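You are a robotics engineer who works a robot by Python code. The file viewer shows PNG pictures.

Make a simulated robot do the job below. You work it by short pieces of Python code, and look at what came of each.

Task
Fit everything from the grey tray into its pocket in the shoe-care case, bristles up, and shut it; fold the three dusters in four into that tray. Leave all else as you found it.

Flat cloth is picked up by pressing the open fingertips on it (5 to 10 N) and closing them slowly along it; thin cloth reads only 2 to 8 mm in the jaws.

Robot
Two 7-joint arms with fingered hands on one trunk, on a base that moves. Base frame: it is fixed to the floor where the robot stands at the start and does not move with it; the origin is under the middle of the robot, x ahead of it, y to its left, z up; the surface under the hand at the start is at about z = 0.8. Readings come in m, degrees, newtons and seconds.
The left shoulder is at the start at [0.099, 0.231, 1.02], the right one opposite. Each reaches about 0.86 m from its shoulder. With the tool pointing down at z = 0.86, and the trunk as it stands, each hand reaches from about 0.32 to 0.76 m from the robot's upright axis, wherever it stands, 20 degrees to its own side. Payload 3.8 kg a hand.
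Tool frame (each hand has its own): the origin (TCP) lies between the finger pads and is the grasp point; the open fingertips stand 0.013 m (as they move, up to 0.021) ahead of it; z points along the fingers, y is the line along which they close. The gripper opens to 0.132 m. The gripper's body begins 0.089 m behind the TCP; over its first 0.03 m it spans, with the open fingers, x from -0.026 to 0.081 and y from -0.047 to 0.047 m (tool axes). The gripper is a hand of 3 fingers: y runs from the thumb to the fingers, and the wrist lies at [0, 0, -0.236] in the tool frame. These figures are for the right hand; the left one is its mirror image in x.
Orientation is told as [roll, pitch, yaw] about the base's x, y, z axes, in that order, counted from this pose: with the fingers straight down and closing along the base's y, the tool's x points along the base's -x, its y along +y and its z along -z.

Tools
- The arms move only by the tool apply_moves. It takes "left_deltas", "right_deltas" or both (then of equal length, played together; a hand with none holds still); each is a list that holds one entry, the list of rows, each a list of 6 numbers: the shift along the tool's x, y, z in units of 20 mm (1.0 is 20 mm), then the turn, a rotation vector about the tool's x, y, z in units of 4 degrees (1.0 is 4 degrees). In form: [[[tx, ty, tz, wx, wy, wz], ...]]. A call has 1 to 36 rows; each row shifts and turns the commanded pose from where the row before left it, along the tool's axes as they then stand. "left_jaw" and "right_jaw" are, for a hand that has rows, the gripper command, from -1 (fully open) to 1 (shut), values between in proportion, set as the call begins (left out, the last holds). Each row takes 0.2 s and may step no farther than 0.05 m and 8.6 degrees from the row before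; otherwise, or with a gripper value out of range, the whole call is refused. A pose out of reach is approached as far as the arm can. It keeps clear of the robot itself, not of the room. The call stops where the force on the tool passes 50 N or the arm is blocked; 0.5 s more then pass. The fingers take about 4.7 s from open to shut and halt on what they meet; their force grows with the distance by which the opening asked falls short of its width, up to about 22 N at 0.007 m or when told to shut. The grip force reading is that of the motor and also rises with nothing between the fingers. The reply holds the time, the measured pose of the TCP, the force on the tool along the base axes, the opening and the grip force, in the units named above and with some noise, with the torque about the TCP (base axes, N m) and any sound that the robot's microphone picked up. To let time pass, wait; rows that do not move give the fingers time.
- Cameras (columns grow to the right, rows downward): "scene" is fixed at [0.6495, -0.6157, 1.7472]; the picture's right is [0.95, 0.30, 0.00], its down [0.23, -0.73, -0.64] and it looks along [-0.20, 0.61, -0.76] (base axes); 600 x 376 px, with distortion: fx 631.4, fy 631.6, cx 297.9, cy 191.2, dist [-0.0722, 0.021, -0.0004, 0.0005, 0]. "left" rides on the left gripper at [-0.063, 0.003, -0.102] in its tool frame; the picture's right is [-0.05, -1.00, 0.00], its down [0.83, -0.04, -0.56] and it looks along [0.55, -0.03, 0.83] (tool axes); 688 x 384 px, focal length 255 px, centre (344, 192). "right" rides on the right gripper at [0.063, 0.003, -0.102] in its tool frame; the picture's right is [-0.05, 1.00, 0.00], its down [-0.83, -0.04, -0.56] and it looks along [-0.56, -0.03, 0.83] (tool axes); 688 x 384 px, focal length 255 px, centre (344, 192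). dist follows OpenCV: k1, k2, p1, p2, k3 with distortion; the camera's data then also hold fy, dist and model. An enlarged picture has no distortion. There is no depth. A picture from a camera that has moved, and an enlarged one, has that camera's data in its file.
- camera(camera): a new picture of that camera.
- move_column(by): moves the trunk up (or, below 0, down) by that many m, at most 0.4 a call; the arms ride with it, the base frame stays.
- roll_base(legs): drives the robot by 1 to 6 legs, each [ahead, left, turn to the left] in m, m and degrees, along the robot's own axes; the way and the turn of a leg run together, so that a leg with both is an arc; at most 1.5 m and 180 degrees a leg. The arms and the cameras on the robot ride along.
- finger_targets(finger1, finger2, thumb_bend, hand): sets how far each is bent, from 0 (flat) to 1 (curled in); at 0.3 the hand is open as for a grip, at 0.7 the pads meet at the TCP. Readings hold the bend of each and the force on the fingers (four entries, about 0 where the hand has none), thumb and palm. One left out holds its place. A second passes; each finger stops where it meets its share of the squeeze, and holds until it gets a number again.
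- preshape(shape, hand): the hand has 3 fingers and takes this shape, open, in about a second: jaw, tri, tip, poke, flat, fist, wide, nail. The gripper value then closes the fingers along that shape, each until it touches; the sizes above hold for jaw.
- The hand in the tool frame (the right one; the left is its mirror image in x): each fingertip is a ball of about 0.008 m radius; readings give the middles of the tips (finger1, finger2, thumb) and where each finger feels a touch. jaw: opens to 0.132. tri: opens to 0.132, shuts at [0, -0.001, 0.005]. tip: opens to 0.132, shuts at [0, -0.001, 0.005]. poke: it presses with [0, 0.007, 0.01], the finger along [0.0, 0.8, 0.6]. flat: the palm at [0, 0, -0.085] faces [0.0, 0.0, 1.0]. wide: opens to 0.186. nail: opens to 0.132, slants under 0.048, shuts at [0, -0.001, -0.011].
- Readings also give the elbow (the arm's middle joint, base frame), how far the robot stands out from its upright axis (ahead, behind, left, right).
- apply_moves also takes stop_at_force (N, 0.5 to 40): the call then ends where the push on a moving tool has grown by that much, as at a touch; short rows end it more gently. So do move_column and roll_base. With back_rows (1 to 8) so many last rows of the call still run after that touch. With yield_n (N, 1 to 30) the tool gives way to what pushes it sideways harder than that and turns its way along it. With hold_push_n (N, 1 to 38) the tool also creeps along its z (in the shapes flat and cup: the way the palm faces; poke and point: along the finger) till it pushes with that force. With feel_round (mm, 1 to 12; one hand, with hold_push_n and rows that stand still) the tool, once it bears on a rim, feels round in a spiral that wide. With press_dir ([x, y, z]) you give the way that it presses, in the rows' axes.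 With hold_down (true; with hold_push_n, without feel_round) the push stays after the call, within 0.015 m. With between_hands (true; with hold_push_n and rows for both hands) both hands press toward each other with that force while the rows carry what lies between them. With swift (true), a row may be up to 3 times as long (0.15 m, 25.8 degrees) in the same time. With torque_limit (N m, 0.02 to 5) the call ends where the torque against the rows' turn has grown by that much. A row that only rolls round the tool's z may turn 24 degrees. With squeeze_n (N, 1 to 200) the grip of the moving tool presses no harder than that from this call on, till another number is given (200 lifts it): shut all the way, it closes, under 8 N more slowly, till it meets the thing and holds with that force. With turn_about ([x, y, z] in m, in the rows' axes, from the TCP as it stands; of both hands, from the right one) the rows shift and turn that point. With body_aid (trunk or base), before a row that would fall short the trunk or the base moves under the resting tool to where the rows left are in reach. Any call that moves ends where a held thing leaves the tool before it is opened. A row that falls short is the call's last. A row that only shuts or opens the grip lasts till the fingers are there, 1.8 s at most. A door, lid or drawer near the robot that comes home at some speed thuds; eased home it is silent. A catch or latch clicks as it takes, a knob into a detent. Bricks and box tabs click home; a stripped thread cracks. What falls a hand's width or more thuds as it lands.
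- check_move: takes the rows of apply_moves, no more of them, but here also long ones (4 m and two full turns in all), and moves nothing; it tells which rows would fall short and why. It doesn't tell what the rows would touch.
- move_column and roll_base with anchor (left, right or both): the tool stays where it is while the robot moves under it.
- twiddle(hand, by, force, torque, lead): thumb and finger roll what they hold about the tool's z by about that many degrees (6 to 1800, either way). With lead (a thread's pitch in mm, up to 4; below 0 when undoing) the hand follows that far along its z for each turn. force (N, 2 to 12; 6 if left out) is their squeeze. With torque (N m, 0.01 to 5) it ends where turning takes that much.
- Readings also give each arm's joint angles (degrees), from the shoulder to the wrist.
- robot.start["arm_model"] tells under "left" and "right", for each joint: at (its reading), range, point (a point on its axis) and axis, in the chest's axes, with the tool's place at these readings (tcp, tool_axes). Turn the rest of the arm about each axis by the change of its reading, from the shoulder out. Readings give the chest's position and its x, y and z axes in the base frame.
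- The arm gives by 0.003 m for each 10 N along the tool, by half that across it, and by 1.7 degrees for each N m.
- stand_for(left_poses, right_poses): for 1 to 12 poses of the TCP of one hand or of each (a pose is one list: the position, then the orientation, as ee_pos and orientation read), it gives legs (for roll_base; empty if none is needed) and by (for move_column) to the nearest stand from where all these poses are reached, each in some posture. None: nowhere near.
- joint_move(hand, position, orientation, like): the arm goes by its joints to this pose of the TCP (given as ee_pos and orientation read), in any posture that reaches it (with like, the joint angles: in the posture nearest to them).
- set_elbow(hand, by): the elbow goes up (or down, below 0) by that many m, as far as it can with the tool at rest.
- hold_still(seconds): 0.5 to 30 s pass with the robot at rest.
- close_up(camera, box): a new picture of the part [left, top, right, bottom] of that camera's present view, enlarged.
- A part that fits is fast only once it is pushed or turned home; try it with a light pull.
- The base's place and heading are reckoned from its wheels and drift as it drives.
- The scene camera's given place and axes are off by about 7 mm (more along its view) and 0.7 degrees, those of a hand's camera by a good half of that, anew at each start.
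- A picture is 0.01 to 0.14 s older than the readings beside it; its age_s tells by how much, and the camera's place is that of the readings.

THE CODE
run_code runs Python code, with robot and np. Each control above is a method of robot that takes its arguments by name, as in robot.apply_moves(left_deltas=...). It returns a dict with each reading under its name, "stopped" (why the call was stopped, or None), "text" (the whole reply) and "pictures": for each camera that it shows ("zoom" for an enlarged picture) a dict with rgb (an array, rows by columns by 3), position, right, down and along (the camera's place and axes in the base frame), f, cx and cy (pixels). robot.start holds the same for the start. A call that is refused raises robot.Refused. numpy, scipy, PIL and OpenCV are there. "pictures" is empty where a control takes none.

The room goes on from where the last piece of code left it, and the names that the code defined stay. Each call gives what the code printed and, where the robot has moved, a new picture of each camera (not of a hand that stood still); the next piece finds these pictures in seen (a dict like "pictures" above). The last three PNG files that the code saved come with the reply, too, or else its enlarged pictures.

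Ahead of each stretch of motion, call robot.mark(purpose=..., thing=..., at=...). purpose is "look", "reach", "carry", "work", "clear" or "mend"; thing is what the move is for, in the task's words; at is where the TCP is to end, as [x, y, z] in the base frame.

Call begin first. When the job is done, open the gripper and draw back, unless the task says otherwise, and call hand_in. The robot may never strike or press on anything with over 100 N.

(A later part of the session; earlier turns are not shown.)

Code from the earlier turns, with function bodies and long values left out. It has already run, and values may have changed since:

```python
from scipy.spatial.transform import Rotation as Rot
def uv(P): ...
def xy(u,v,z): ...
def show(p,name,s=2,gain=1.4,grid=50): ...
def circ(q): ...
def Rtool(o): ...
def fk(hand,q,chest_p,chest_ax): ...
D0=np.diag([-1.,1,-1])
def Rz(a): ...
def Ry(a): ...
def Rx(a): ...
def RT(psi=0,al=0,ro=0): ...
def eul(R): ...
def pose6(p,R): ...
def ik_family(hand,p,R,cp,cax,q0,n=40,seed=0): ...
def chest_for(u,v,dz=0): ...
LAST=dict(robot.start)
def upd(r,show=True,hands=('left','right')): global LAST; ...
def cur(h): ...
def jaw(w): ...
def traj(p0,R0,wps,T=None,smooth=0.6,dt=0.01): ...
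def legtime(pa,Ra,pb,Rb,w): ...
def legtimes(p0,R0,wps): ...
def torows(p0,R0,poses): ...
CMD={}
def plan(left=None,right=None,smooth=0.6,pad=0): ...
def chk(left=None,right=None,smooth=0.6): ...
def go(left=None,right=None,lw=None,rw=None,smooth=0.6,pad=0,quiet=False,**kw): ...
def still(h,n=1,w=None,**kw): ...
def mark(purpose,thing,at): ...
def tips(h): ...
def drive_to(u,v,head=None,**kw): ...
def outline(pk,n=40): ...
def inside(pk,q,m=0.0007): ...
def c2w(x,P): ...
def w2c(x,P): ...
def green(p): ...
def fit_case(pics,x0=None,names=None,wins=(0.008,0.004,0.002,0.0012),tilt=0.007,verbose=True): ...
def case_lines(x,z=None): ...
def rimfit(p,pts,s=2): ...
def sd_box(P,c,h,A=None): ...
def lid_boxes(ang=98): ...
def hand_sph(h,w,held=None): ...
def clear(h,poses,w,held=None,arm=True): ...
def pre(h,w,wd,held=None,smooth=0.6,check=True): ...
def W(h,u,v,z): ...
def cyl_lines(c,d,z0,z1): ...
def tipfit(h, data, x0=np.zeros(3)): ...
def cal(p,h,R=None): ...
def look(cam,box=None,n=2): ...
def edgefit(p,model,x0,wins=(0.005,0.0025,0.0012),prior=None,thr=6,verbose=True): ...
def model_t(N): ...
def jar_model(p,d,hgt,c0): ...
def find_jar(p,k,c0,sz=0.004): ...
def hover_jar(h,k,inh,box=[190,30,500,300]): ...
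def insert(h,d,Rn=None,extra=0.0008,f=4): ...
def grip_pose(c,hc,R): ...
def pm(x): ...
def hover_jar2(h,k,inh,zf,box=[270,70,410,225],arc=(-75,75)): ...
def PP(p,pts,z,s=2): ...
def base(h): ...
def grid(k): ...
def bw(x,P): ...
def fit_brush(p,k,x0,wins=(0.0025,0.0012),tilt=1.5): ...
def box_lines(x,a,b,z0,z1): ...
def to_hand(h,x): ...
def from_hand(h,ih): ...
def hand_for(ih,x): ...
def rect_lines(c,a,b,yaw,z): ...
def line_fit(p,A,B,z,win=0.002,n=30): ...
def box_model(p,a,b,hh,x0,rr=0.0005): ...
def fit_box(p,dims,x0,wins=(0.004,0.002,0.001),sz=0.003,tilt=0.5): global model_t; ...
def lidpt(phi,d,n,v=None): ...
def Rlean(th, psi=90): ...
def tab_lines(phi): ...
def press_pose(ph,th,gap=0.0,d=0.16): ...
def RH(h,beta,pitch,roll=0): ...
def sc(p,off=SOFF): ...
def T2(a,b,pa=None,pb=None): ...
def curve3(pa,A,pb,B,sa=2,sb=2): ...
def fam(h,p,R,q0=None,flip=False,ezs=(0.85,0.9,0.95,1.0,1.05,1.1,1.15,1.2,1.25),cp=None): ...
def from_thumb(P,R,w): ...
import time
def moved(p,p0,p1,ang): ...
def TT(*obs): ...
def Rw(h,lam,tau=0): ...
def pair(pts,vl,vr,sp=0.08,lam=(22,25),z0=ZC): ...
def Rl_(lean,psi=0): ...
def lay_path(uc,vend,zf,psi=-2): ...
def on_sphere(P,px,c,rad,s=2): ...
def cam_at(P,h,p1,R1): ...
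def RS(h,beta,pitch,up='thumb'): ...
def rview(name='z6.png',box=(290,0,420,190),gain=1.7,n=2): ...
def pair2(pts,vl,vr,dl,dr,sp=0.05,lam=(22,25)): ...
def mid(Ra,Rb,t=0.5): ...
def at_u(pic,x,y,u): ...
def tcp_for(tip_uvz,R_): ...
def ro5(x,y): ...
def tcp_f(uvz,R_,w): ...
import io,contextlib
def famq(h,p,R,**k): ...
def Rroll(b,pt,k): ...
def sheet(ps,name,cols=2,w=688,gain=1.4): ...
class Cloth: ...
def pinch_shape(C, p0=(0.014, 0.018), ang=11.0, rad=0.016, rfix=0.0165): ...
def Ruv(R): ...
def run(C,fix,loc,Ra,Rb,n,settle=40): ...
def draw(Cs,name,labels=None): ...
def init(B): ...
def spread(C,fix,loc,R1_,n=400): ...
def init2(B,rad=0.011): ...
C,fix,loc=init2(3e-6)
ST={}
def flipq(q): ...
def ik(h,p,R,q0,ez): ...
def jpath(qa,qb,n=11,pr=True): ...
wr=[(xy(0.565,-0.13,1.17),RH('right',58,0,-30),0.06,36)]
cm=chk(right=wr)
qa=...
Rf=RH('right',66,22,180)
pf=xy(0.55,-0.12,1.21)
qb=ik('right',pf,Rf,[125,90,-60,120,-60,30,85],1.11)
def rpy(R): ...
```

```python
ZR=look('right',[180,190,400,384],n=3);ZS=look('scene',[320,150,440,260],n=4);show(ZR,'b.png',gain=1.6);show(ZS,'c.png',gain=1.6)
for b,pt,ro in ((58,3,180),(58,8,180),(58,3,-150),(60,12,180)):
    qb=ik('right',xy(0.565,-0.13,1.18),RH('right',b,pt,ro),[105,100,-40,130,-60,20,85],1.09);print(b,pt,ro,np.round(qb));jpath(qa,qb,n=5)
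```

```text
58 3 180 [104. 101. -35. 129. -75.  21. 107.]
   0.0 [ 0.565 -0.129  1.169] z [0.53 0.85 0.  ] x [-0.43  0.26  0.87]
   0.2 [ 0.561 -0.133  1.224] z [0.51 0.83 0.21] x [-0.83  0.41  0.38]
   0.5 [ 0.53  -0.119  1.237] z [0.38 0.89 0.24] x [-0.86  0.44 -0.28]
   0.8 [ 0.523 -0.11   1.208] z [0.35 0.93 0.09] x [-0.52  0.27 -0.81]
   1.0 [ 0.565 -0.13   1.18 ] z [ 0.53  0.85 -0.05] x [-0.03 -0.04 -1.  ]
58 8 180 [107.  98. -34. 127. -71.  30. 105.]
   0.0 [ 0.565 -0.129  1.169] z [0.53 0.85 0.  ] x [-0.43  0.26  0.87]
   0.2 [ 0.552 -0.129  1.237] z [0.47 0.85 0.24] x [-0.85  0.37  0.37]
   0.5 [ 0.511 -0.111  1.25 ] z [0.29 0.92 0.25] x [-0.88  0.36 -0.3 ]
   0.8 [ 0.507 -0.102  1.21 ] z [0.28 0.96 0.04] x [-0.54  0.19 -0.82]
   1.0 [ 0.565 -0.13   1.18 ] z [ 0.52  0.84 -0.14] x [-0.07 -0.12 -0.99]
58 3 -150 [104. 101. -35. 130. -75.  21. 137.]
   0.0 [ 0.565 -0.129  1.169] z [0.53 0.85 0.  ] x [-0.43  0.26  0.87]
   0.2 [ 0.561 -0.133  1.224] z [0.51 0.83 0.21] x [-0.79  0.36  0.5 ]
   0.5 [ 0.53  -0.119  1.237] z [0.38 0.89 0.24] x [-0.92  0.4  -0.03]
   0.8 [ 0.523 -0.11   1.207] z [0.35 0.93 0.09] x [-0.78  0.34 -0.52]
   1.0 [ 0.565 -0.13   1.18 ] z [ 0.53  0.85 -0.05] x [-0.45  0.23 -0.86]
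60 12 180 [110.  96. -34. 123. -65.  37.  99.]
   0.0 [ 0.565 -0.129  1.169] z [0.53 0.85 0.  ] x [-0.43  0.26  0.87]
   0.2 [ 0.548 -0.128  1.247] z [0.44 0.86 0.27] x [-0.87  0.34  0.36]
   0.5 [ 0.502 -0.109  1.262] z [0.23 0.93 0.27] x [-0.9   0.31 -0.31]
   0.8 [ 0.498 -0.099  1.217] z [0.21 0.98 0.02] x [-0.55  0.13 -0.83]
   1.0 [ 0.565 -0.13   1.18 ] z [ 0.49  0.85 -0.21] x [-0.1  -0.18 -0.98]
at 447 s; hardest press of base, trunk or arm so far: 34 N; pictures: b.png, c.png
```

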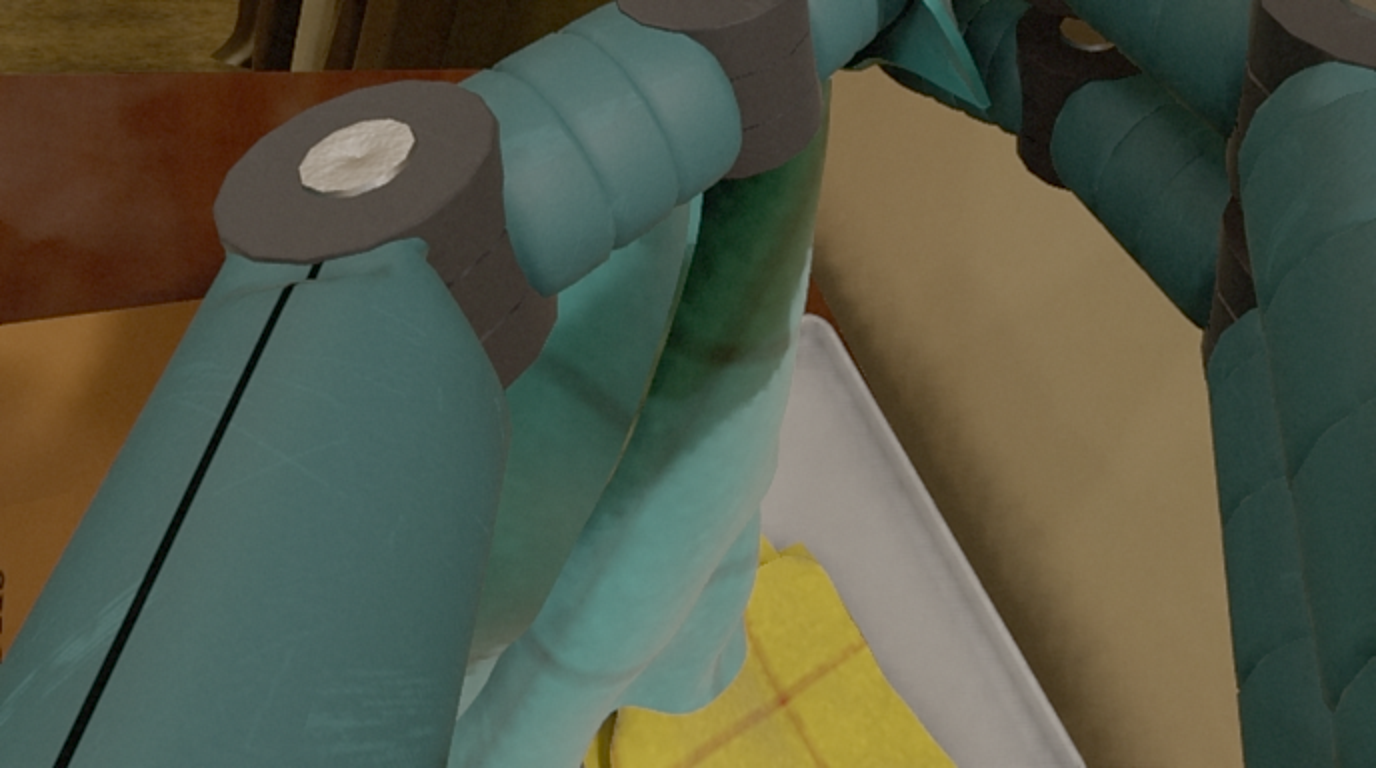

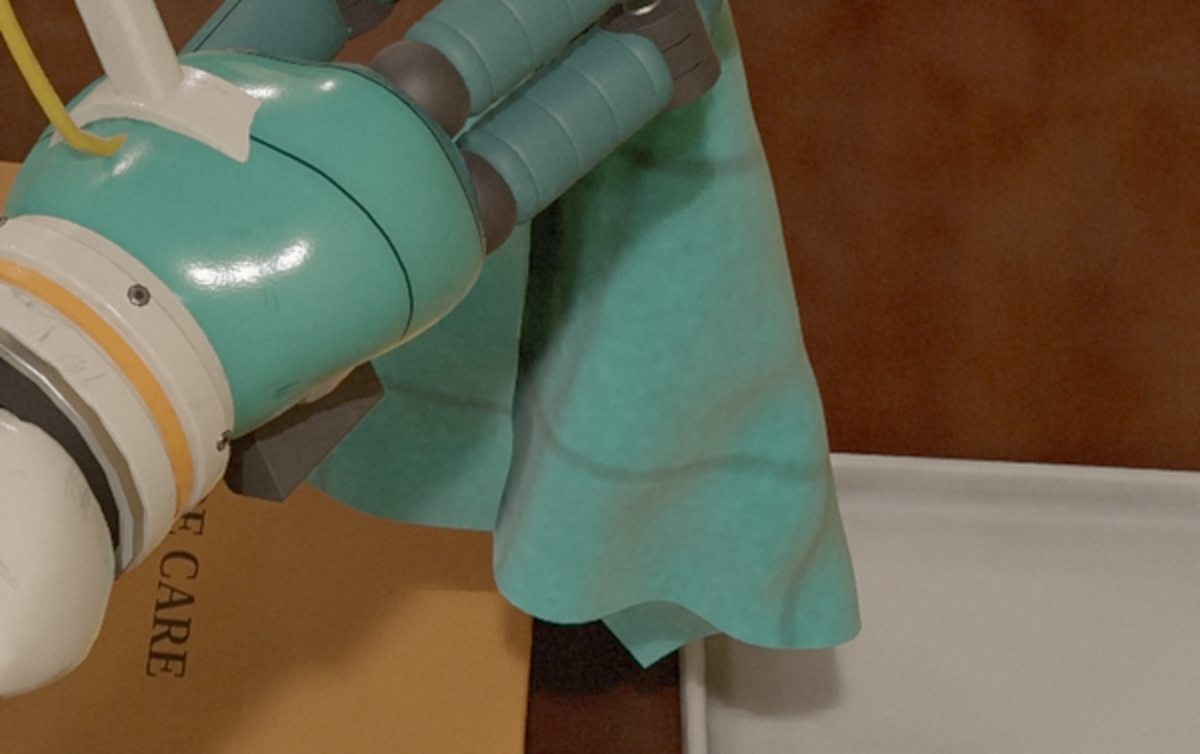

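```python
done=False
for b,pt,ro in ((60,12,180),(58,5,180),(58,2,180)):
    Rf=RH('right',b,pt,ro);pf=xy(0.565,-0.13,1.19)
    qb=ik('right',pf,Rf,[105,100,-40,130,-60,20,85],1.09)
    try:
        r=robot.joint_move(hand='right',position=[float(x) for x in pf],orientation=[float(x) for x in rpy(Rf)],like=[float(x) for x in qb]);done=True;print(b,pt,ro,np.round(qb));break
    except robot.Refused as e: print(b,pt,ro,'refused',e)
if done:
    CMD.pop('right',None);upd(r,True,('right',));time.sleep(2)
    R9=look('right');L10=look('left');ZS=look('scene',[300,70,440,265],n=3);show(L10,'a.png',gain=1.6);show(R9,'b.png',gain=1.6);show(ZS,'c.png',gain=1.6)
```

```text
60 12 180 refused it found no way there; nothing moved
58 5 180 refused it found no way there; nothing moved
58 2 180 refused it found no way there; nothing moved
at 447 s; hardest press of base, trunk or arm so far: 34 N; pictures: scene
```

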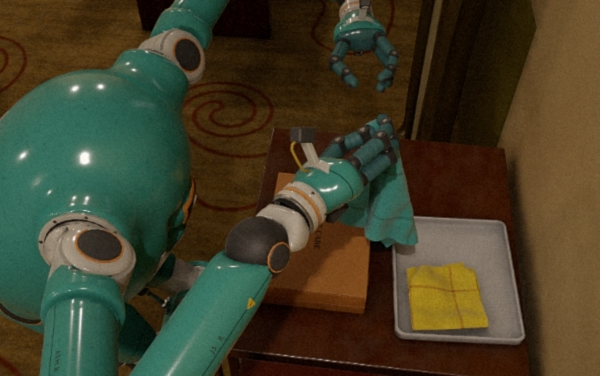

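```python
def qposes(qs,ns):
    out=[]
    for a,b,n in zip(qs[:-1],qs[1:],ns):
        for t in np.linspace(0,1,n+1)[1:]:
            pp,RR,_=fk('right',np.array(a)+(np.array(b)-np.array(a))*t,LAST['chest position'],LAST['chest axes']);out.append((pp,RR))
    return out
def test(P,extra):
    rows=torows(*base('right'),P+extra);r=robot.check_move(right_deltas=[rows]);rr=np.array(rows[:len(P)])
    print(len(P),'max step',round(np.linalg.norm(rr[:,:3],axis=1).max()*0.02,3),round(np.linalg.norm(rr[:,3:],axis=1).max()*4,1),r['text'].split('\n')[0][:330])
extra=[(xy(0.53,-0.11,1.20),RH('right',90,50,180)),(xy(0.55,-0.12,1.15),RH('right',90,60,90)),(xy(0.568,-0.133,1.11),Rw('right',25))]
q1=qa.copy();q1[5]=16;q1[4]-=8
q2=ik('right',xy(0.555,-0.125,1.21),RH('right',64,18,180),[110,95,-40,120,-60,45,95],1.10);print(np.round(q2))
qm=(q1+q2)/2;qm[5]=22;qm[4]=15
PA=qposes([qa,q1,qm,q2],[4,11,12]);test(PA,extra)
PB=qposes([qa,q2],[24]);test(PB,extra)
for p_,R_ in PA[::3]: print(np.round(uv(p_),3),np.round(uv(R_[:,2]),2))
```

```text
[119.  89. -34. 114. -60.  53.  96.]
27 max step 0.031 7.8 right hand would fall short: row 29, 30 (row 29: joint 6, 7 at its end (1 is at the shoulder); short by 0.011 m and 17.0 degrees; another posture of the arm reaches the last pose; with body_aid the robot looks for a place from which the rows are in reach)
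24 max step 0.021 7.3 every row is in reach
[ 0.555 -0.125  1.199] [0.49 0.86 0.13]
[ 0.504 -0.129  1.275] [0.27 0.85 0.45]
[ 0.483 -0.122  1.29 ] [0.16 0.88 0.45]
[ 0.468 -0.114  1.294] [0.08 0.91 0.4 ]
[ 0.461 -0.107  1.293] [0.04 0.94 0.33]
[ 0.458 -0.099  1.284] [0.02 0.97 0.23]
[ 0.458 -0.093  1.259] [0.01 1.   0.06]
[ 0.48  -0.095  1.232] [ 0.1   0.99 -0.11]
[ 0.521 -0.108  1.214] [ 0.27  0.93 -0.25]
at 447 s; hardest press of base, trunk or arm so far: 34 N; pictures: scene
```

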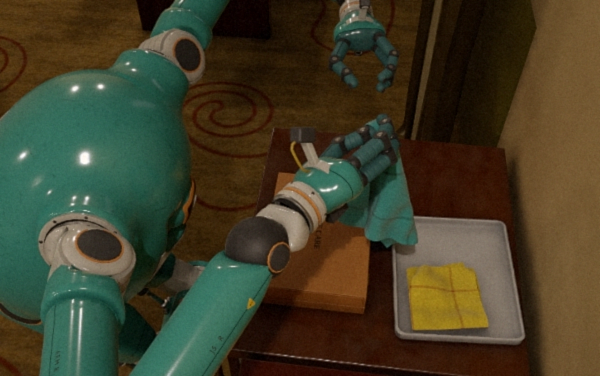

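```python
rows=torows(*base('right'),PB)
r=robot.apply_moves(right_deltas=[rows+[[0.]*6]*2],squeeze_n=15);CMD.pop('right',None);upd(r,True,('right',));time.sleep(2.5)
R9=look('right');L10=look('left');ZS=look('scene',[300,70,440,265],n=3);show(L10,'a.png',gain=1.6);show(R9,'b.png',gain=1.6);show(ZS,'c.png',gain=1.6)
```

```text
t=452.0 stopped=None
  right uv [ 0.5561 -0.1255  1.2098] ro/al/psi [  0.2 -72.   63.9] F [0.2, 0.2, -0.2] w 0.0 gf 14.7 ff [0.0, 0.0, 0.0, 0.0, 0.1, 0.0] elb [ 0.313 -0.547  1.139] q [145  96 -68 115 -49  43  87]
  TEXT: right joints allow a turn about the tool's z of: [90.0, -270.0] | hardest press of base, trunk or arm so far: 34 N | stops so far: 1
at 455 s; hardest press of base, trunk or arm so far: 34 N; pictures: scene, right, a.png, b.png, c.png
```

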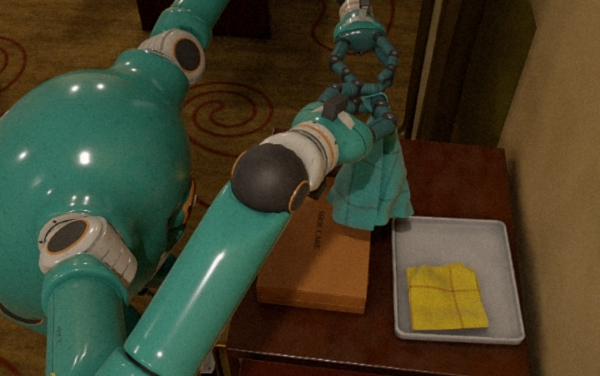

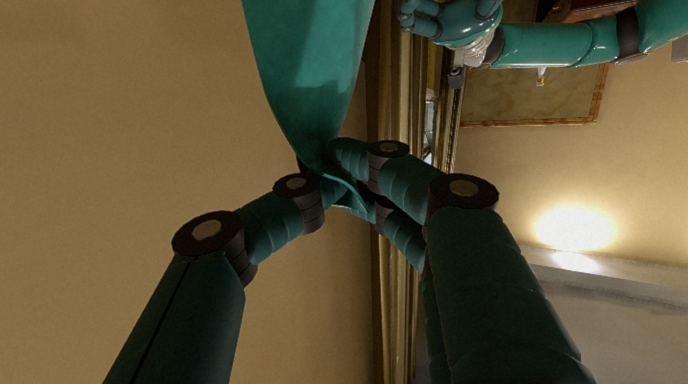

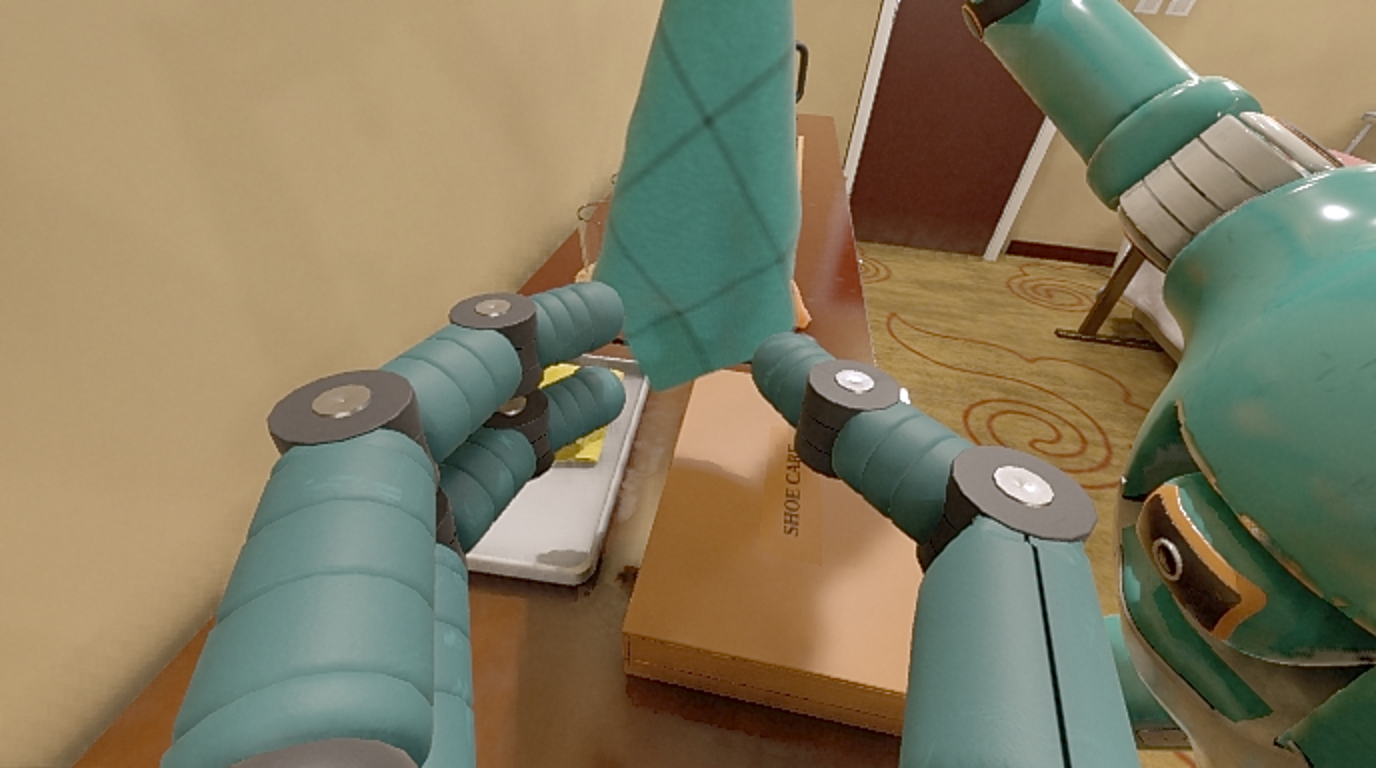

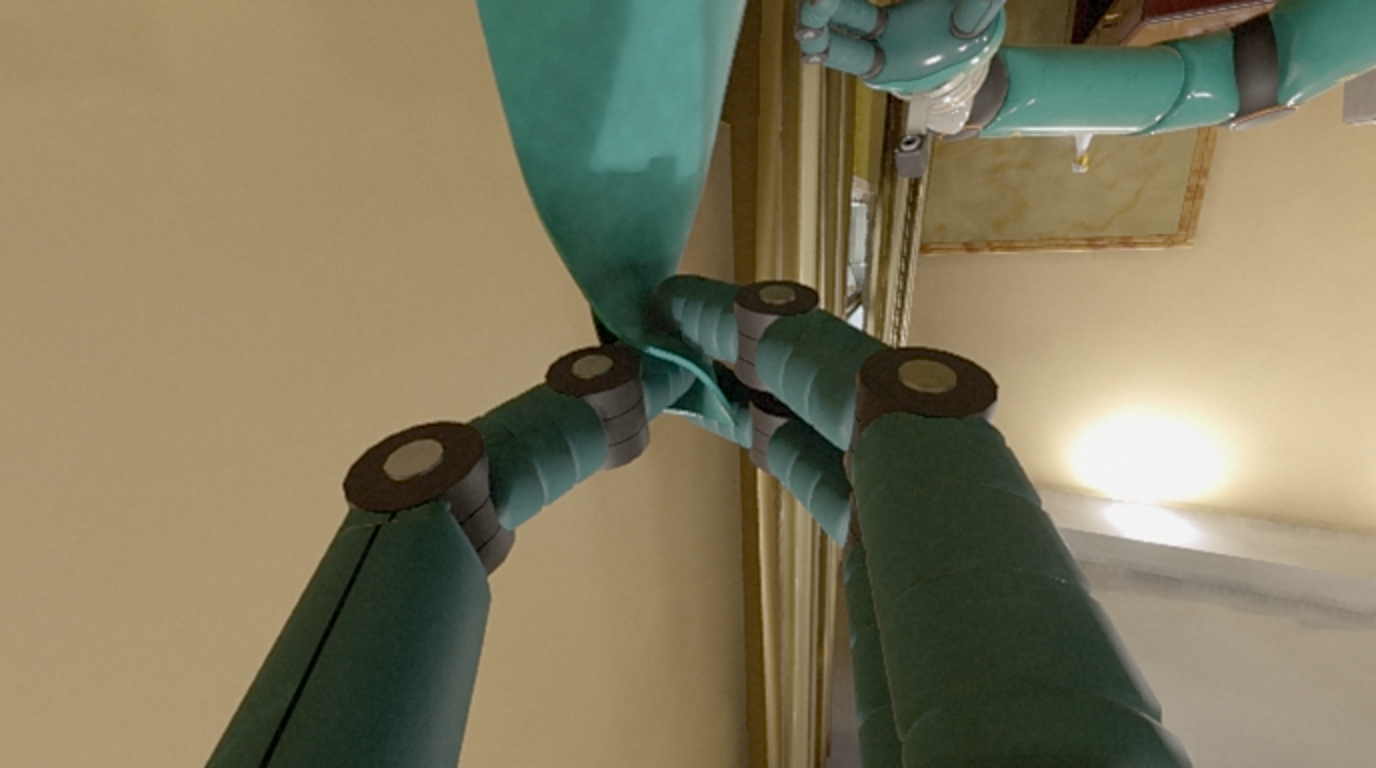

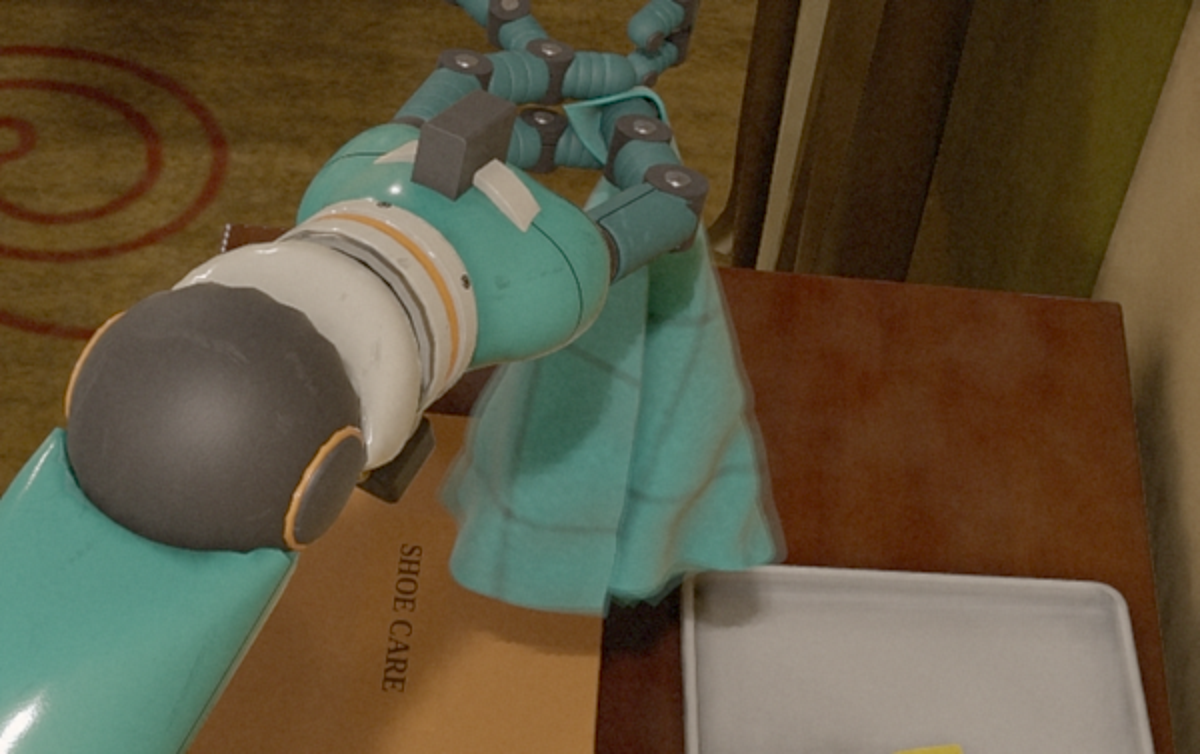

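```python
def flapdir(C):
    X=C.x.reshape(C.n,C.n,3);d=X[0,-2]-X[3,-2];b=X[-4,-4]-X[:,:,:].reshape(-1,3).mean(0)
    nb=np.cross(X[-3,-6]-X[-6,-3],X[-3,-3]-X[-8,-8])
    return round(np.degrees(np.arctan2(d[1],d[0]))),np.round(X[0,-1],3),round(np.degrees(np.arctan2(nb[1],nb[0])))
C.x=ST[(30,45,-180)].copy();Rn=RH('right',64,18,180);run(C,fix,loc,RH('right',30,45,-180),Rn,120,300);xn=C.x.copy();print('now',flapdir(C))
xs=[xn];lab=['now']
for b,pt,ro in ((90,50,180),(90,50,150),(90,50,120),(85,50,90)):
    C.x=xn.copy();run(C,fix,loc,Rn,RH('right',b,pt,ro),150,300);print(b,pt,ro,flapdir(C));xs.append(C.x.copy());lab.append(str((b,pt,ro)))
draw(xs[:4],'a.png',lab)
ZS=look('scene',[310,120,430,245],n=3);show(ZS,'c.png',gain=1.6)
```

```text
now (-61, array([-0.009, -0.036, -0.213]), 48)
90 50 180 (52, array([ 0.071,  0.   , -0.191]), 166)
90 50 150 (78, array([ 0.068,  0.021, -0.186]), -165)
90 50 120 (106, array([ 0.056,  0.042, -0.18 ]), -143)
85 50 90 (88, array([ 0.063,  0.05 , -0.179]), -145)
at 456 s; hardest press of base, trunk or arm so far: 34 N; pictures: a.png, c.png
```

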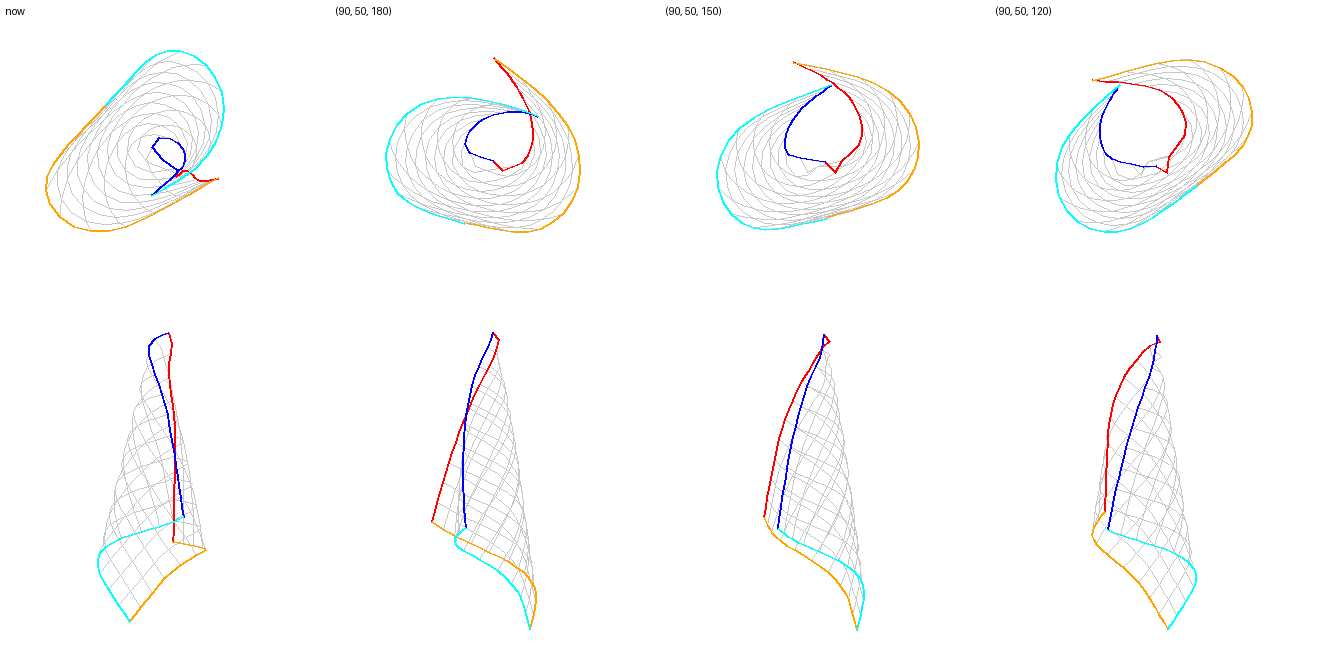

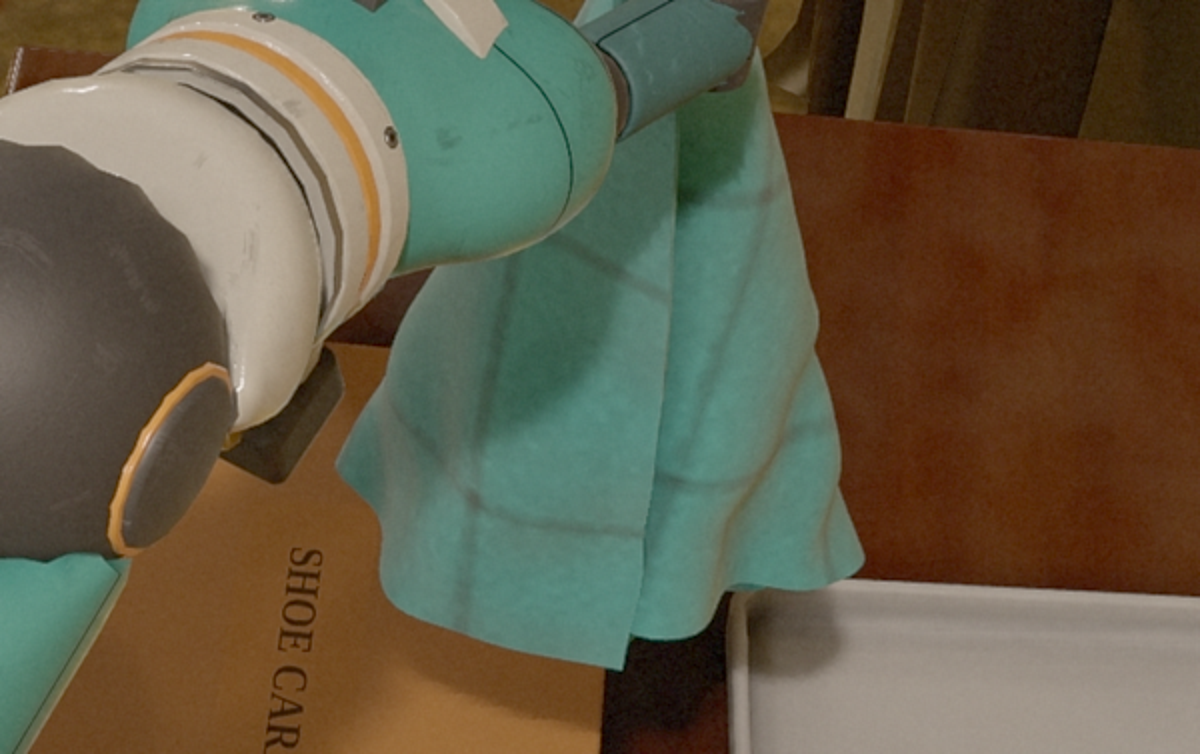

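```python
Rp=RH('right',88,48,180)
wr=[(xy(0.515,-0.09,1.24),Rp,0.05,22)]
cm=chk(right=wr)
if cm['text'].startswith('every row'):
    mark('work','teal duster',wr[-1][0])
    r=go(right=wr,squeeze_n=15,pad=1);time.sleep(2.9)
    R9=look('right');L10=look('left');ZS=look('scene',[290,70,420,245],n=2);show(L10,'a.png',gain=1.6);show(R9,'b.png',gain=1.6);show(ZS,'c.png',gain=1.6)
```

```text
12 rows: every row is in reach
right fingertips at the last pose, as now bent (base frame): [[0.519, -0.002, 1.229], [0.513, 0.016, 1.244], [0.524, 0.007, 1.238]]
t=459.2 stopped=None
  right uv [ 0.5145 -0.0902  1.2398] ro/al/psi [ -0.3 -41.9  88.2] F [0.2, -0.3, -0.4] w 0.0 gf 15.4 ff [0.0, 0.1, 0.0, 0.0, 0.0, 0.1] elb [ 0.396 -0.433  1.209] q [156  68 -64  81 -41  91  73]
  TEXT: right joints allow a turn about the tool's z of: [100.0, -260.0] | hardest press of base, trunk or arm so far: 34 N | stops so far: 1
at 461 s; hardest press of base, trunk or arm so far: 34 N; pictures: scene, right, a.png, b.png, c.png
```

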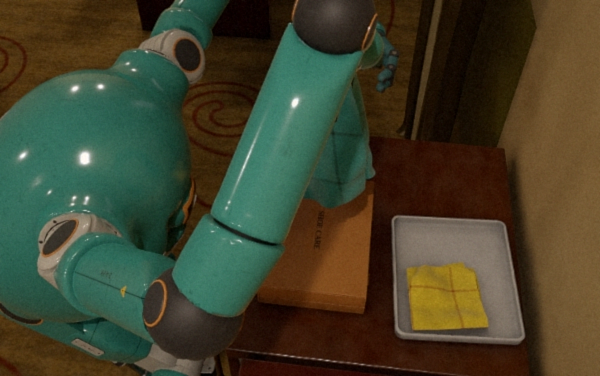

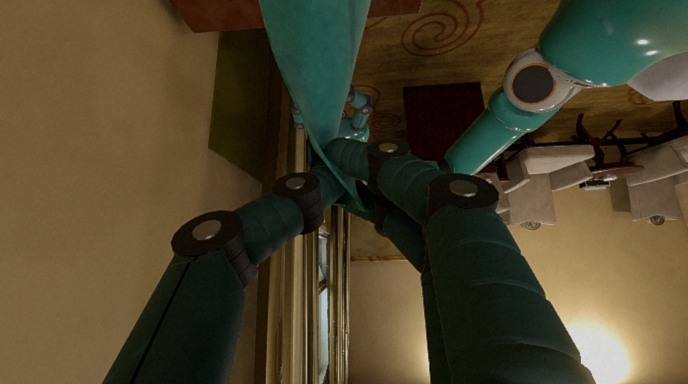

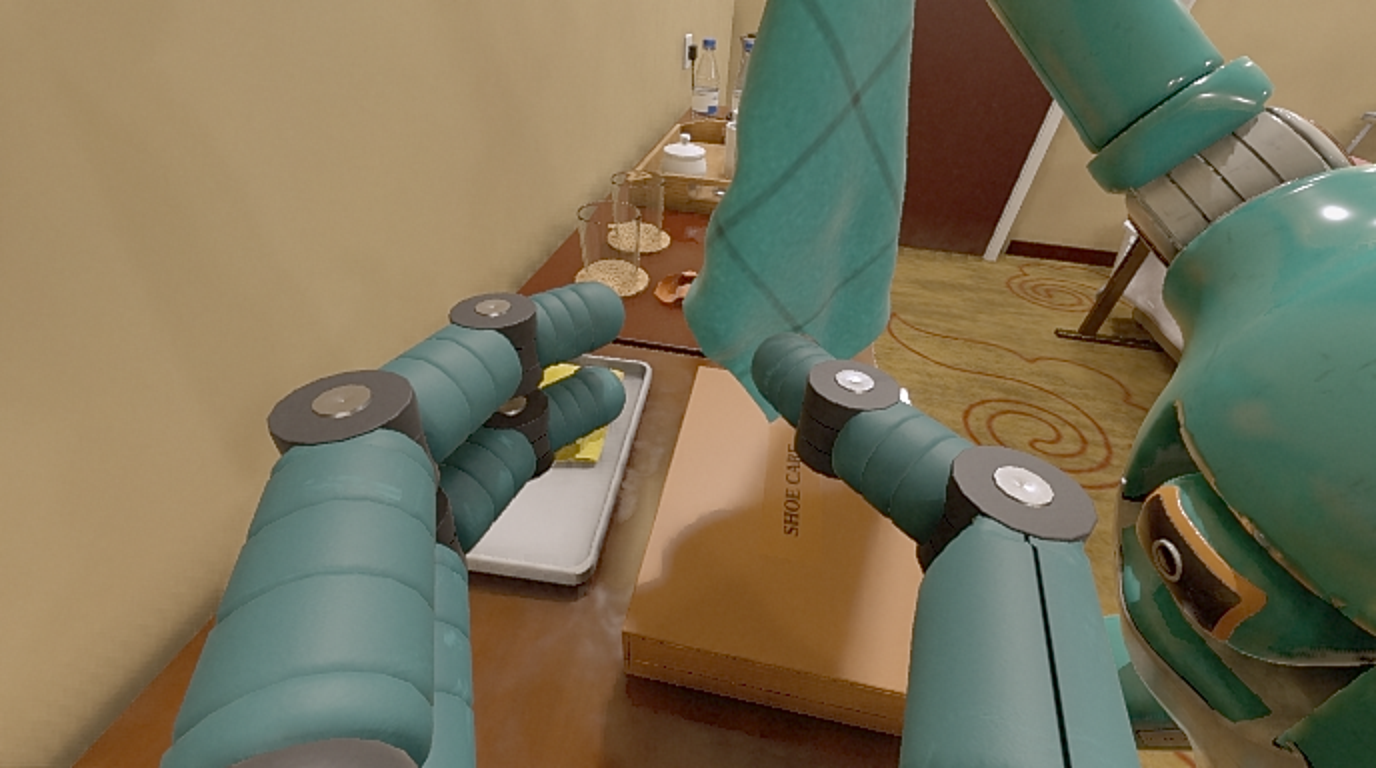

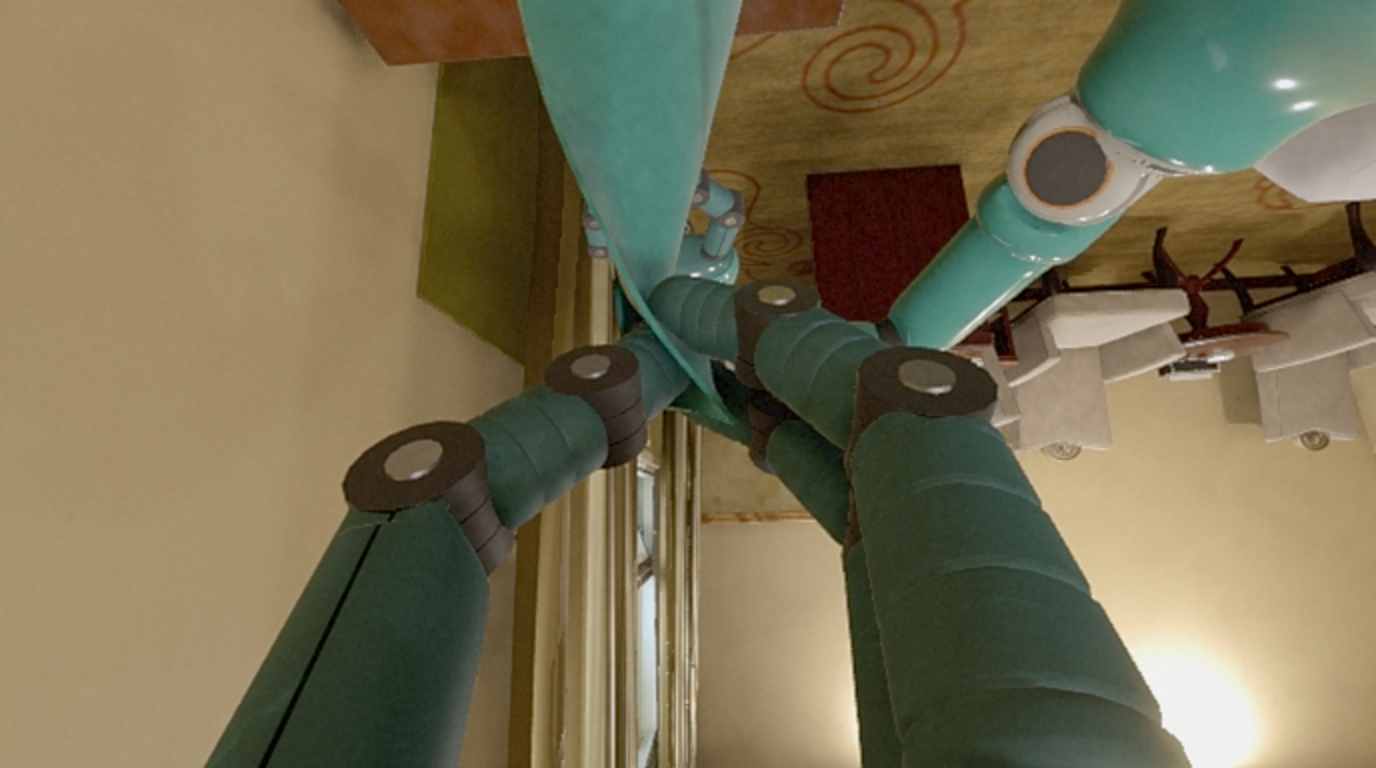

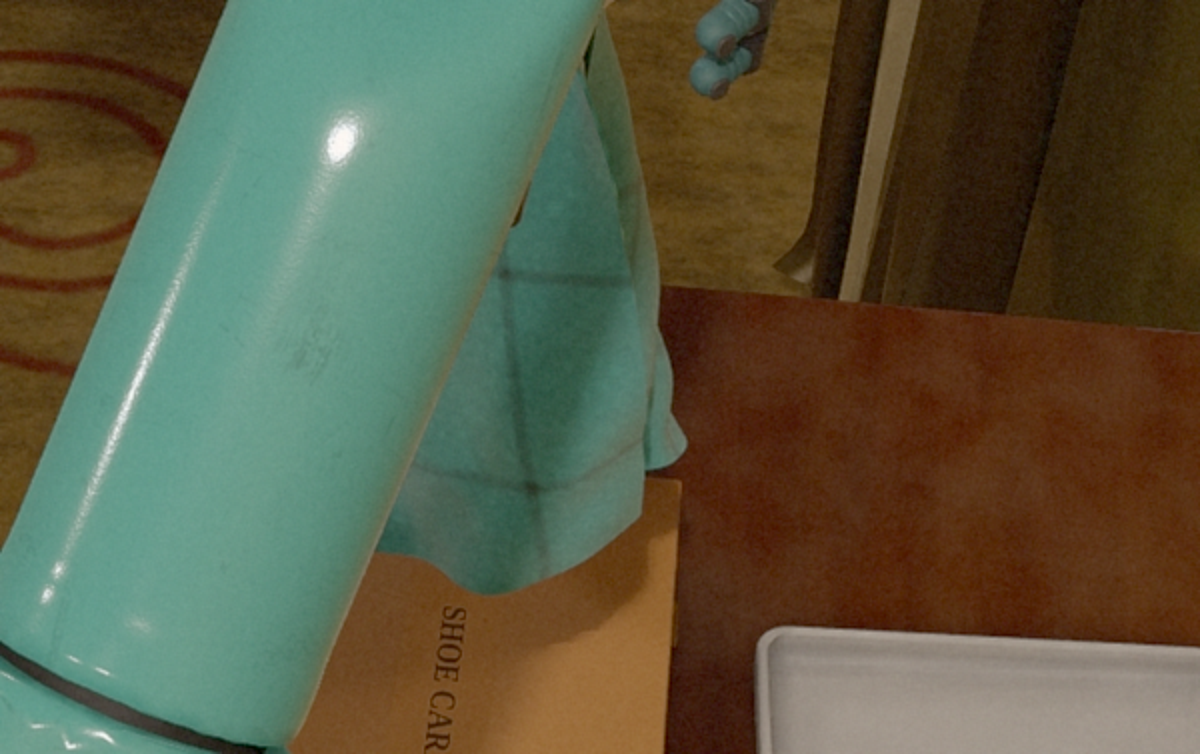

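```python
C.x=xn.copy();run(C,fix,loc,Rn,Rp,150,400);xp=C.x.copy();print('now',flapdir(C))
for b,pt,ro in ((100,62,150),(100,62,120),(105,60,120),(110,55,130),(100,62,90),(120,55,150)):
    R_=RH('right',b,pt,ro);C.x=xp.copy();run(C,fix,loc,Rp,R_,120,400)
    with contextlib.redirect_stdout(io.StringIO()): cm=chk(right=[(xy(0.505,-0.10,1.22),R_,0.05,25)])
    print(b,pt,ro,flapdir(C),cm['text'].split('\n')[0][:110])
```

```text
now (41, array([ 0.073, -0.008, -0.192]), 158)
100 62 150 (122, array([ 0.035,  0.055, -0.182]), -127) every row is in reach
100 62 120 (94, array([ 0.05 ,  0.063, -0.178]), -120) every row is in reach
105 60 120 (113, array([ 0.04 ,  0.064, -0.18 ]), -119) every row is in reach
110 55 130 (127, array([ 0.036,  0.058, -0.18 ]), -121) every row is in reach
100 62 90 (155, array([-0.002,  0.055, -0.18 ]), -92) every row is in reach
120 55 150 (126, array([ 0.03 ,  0.06 , -0.185]), -124) every row is in reach
at 461 s; hardest press of base, trunk or arm so far: 34 N; pictures: scene
```

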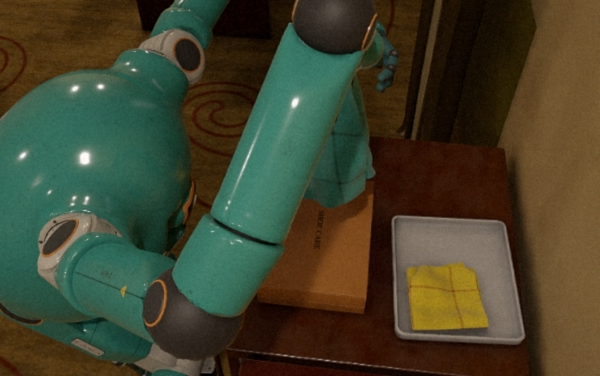

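```python
Rp2=RH('right',100,62,145)
wr=[(xy(0.505,-0.10,1.23),Rp2,0.05,25)]
cm=chk(right=wr)
if cm['text'].startswith('every row'):
    r=go(right=wr,squeeze_n=15,pad=1);time.sleep(2.9)
    R9=look('right');L10=look('left');ZS=look('scene',[290,70,420,245],n=2);show(L10,'a.png',gain=1.6);ZL=look('left',[310,0,490,200],n=2);show(ZL,'b.png',gain=1.6);show(ZS,'c.png',gain=1.6)
```

```text
13 rows: every row is in reach
right fingertips at the last pose, as now bent (base frame): [[0.521, -0.014, 1.221], [0.5, -0.005, 1.228], [0.516, -0.003, 1.228]]
t=463.8 stopped=None
  right uv [ 0.5054 -0.1     1.2304] ro/al/psi [-16.8 -22.9 138.1] F [0.2, -0.1, -0.4] w 0.0 gf 14.8 ff [0.1, 0.1, 0.0, 0.0, 0.1, 0.1] elb [ 0.42  -0.38   1.217] q [156  57 -58  70 -45 111  30]
  TEXT: right joints allow a turn about the tool's z of: [150.0, -200.0] | hardest press of base, trunk or arm so far: 34 N | stops so far: 1
at 467 s; hardest press of base, trunk or arm so far: 34 N; pictures: scene, right, a.png, b.png, c.png
```

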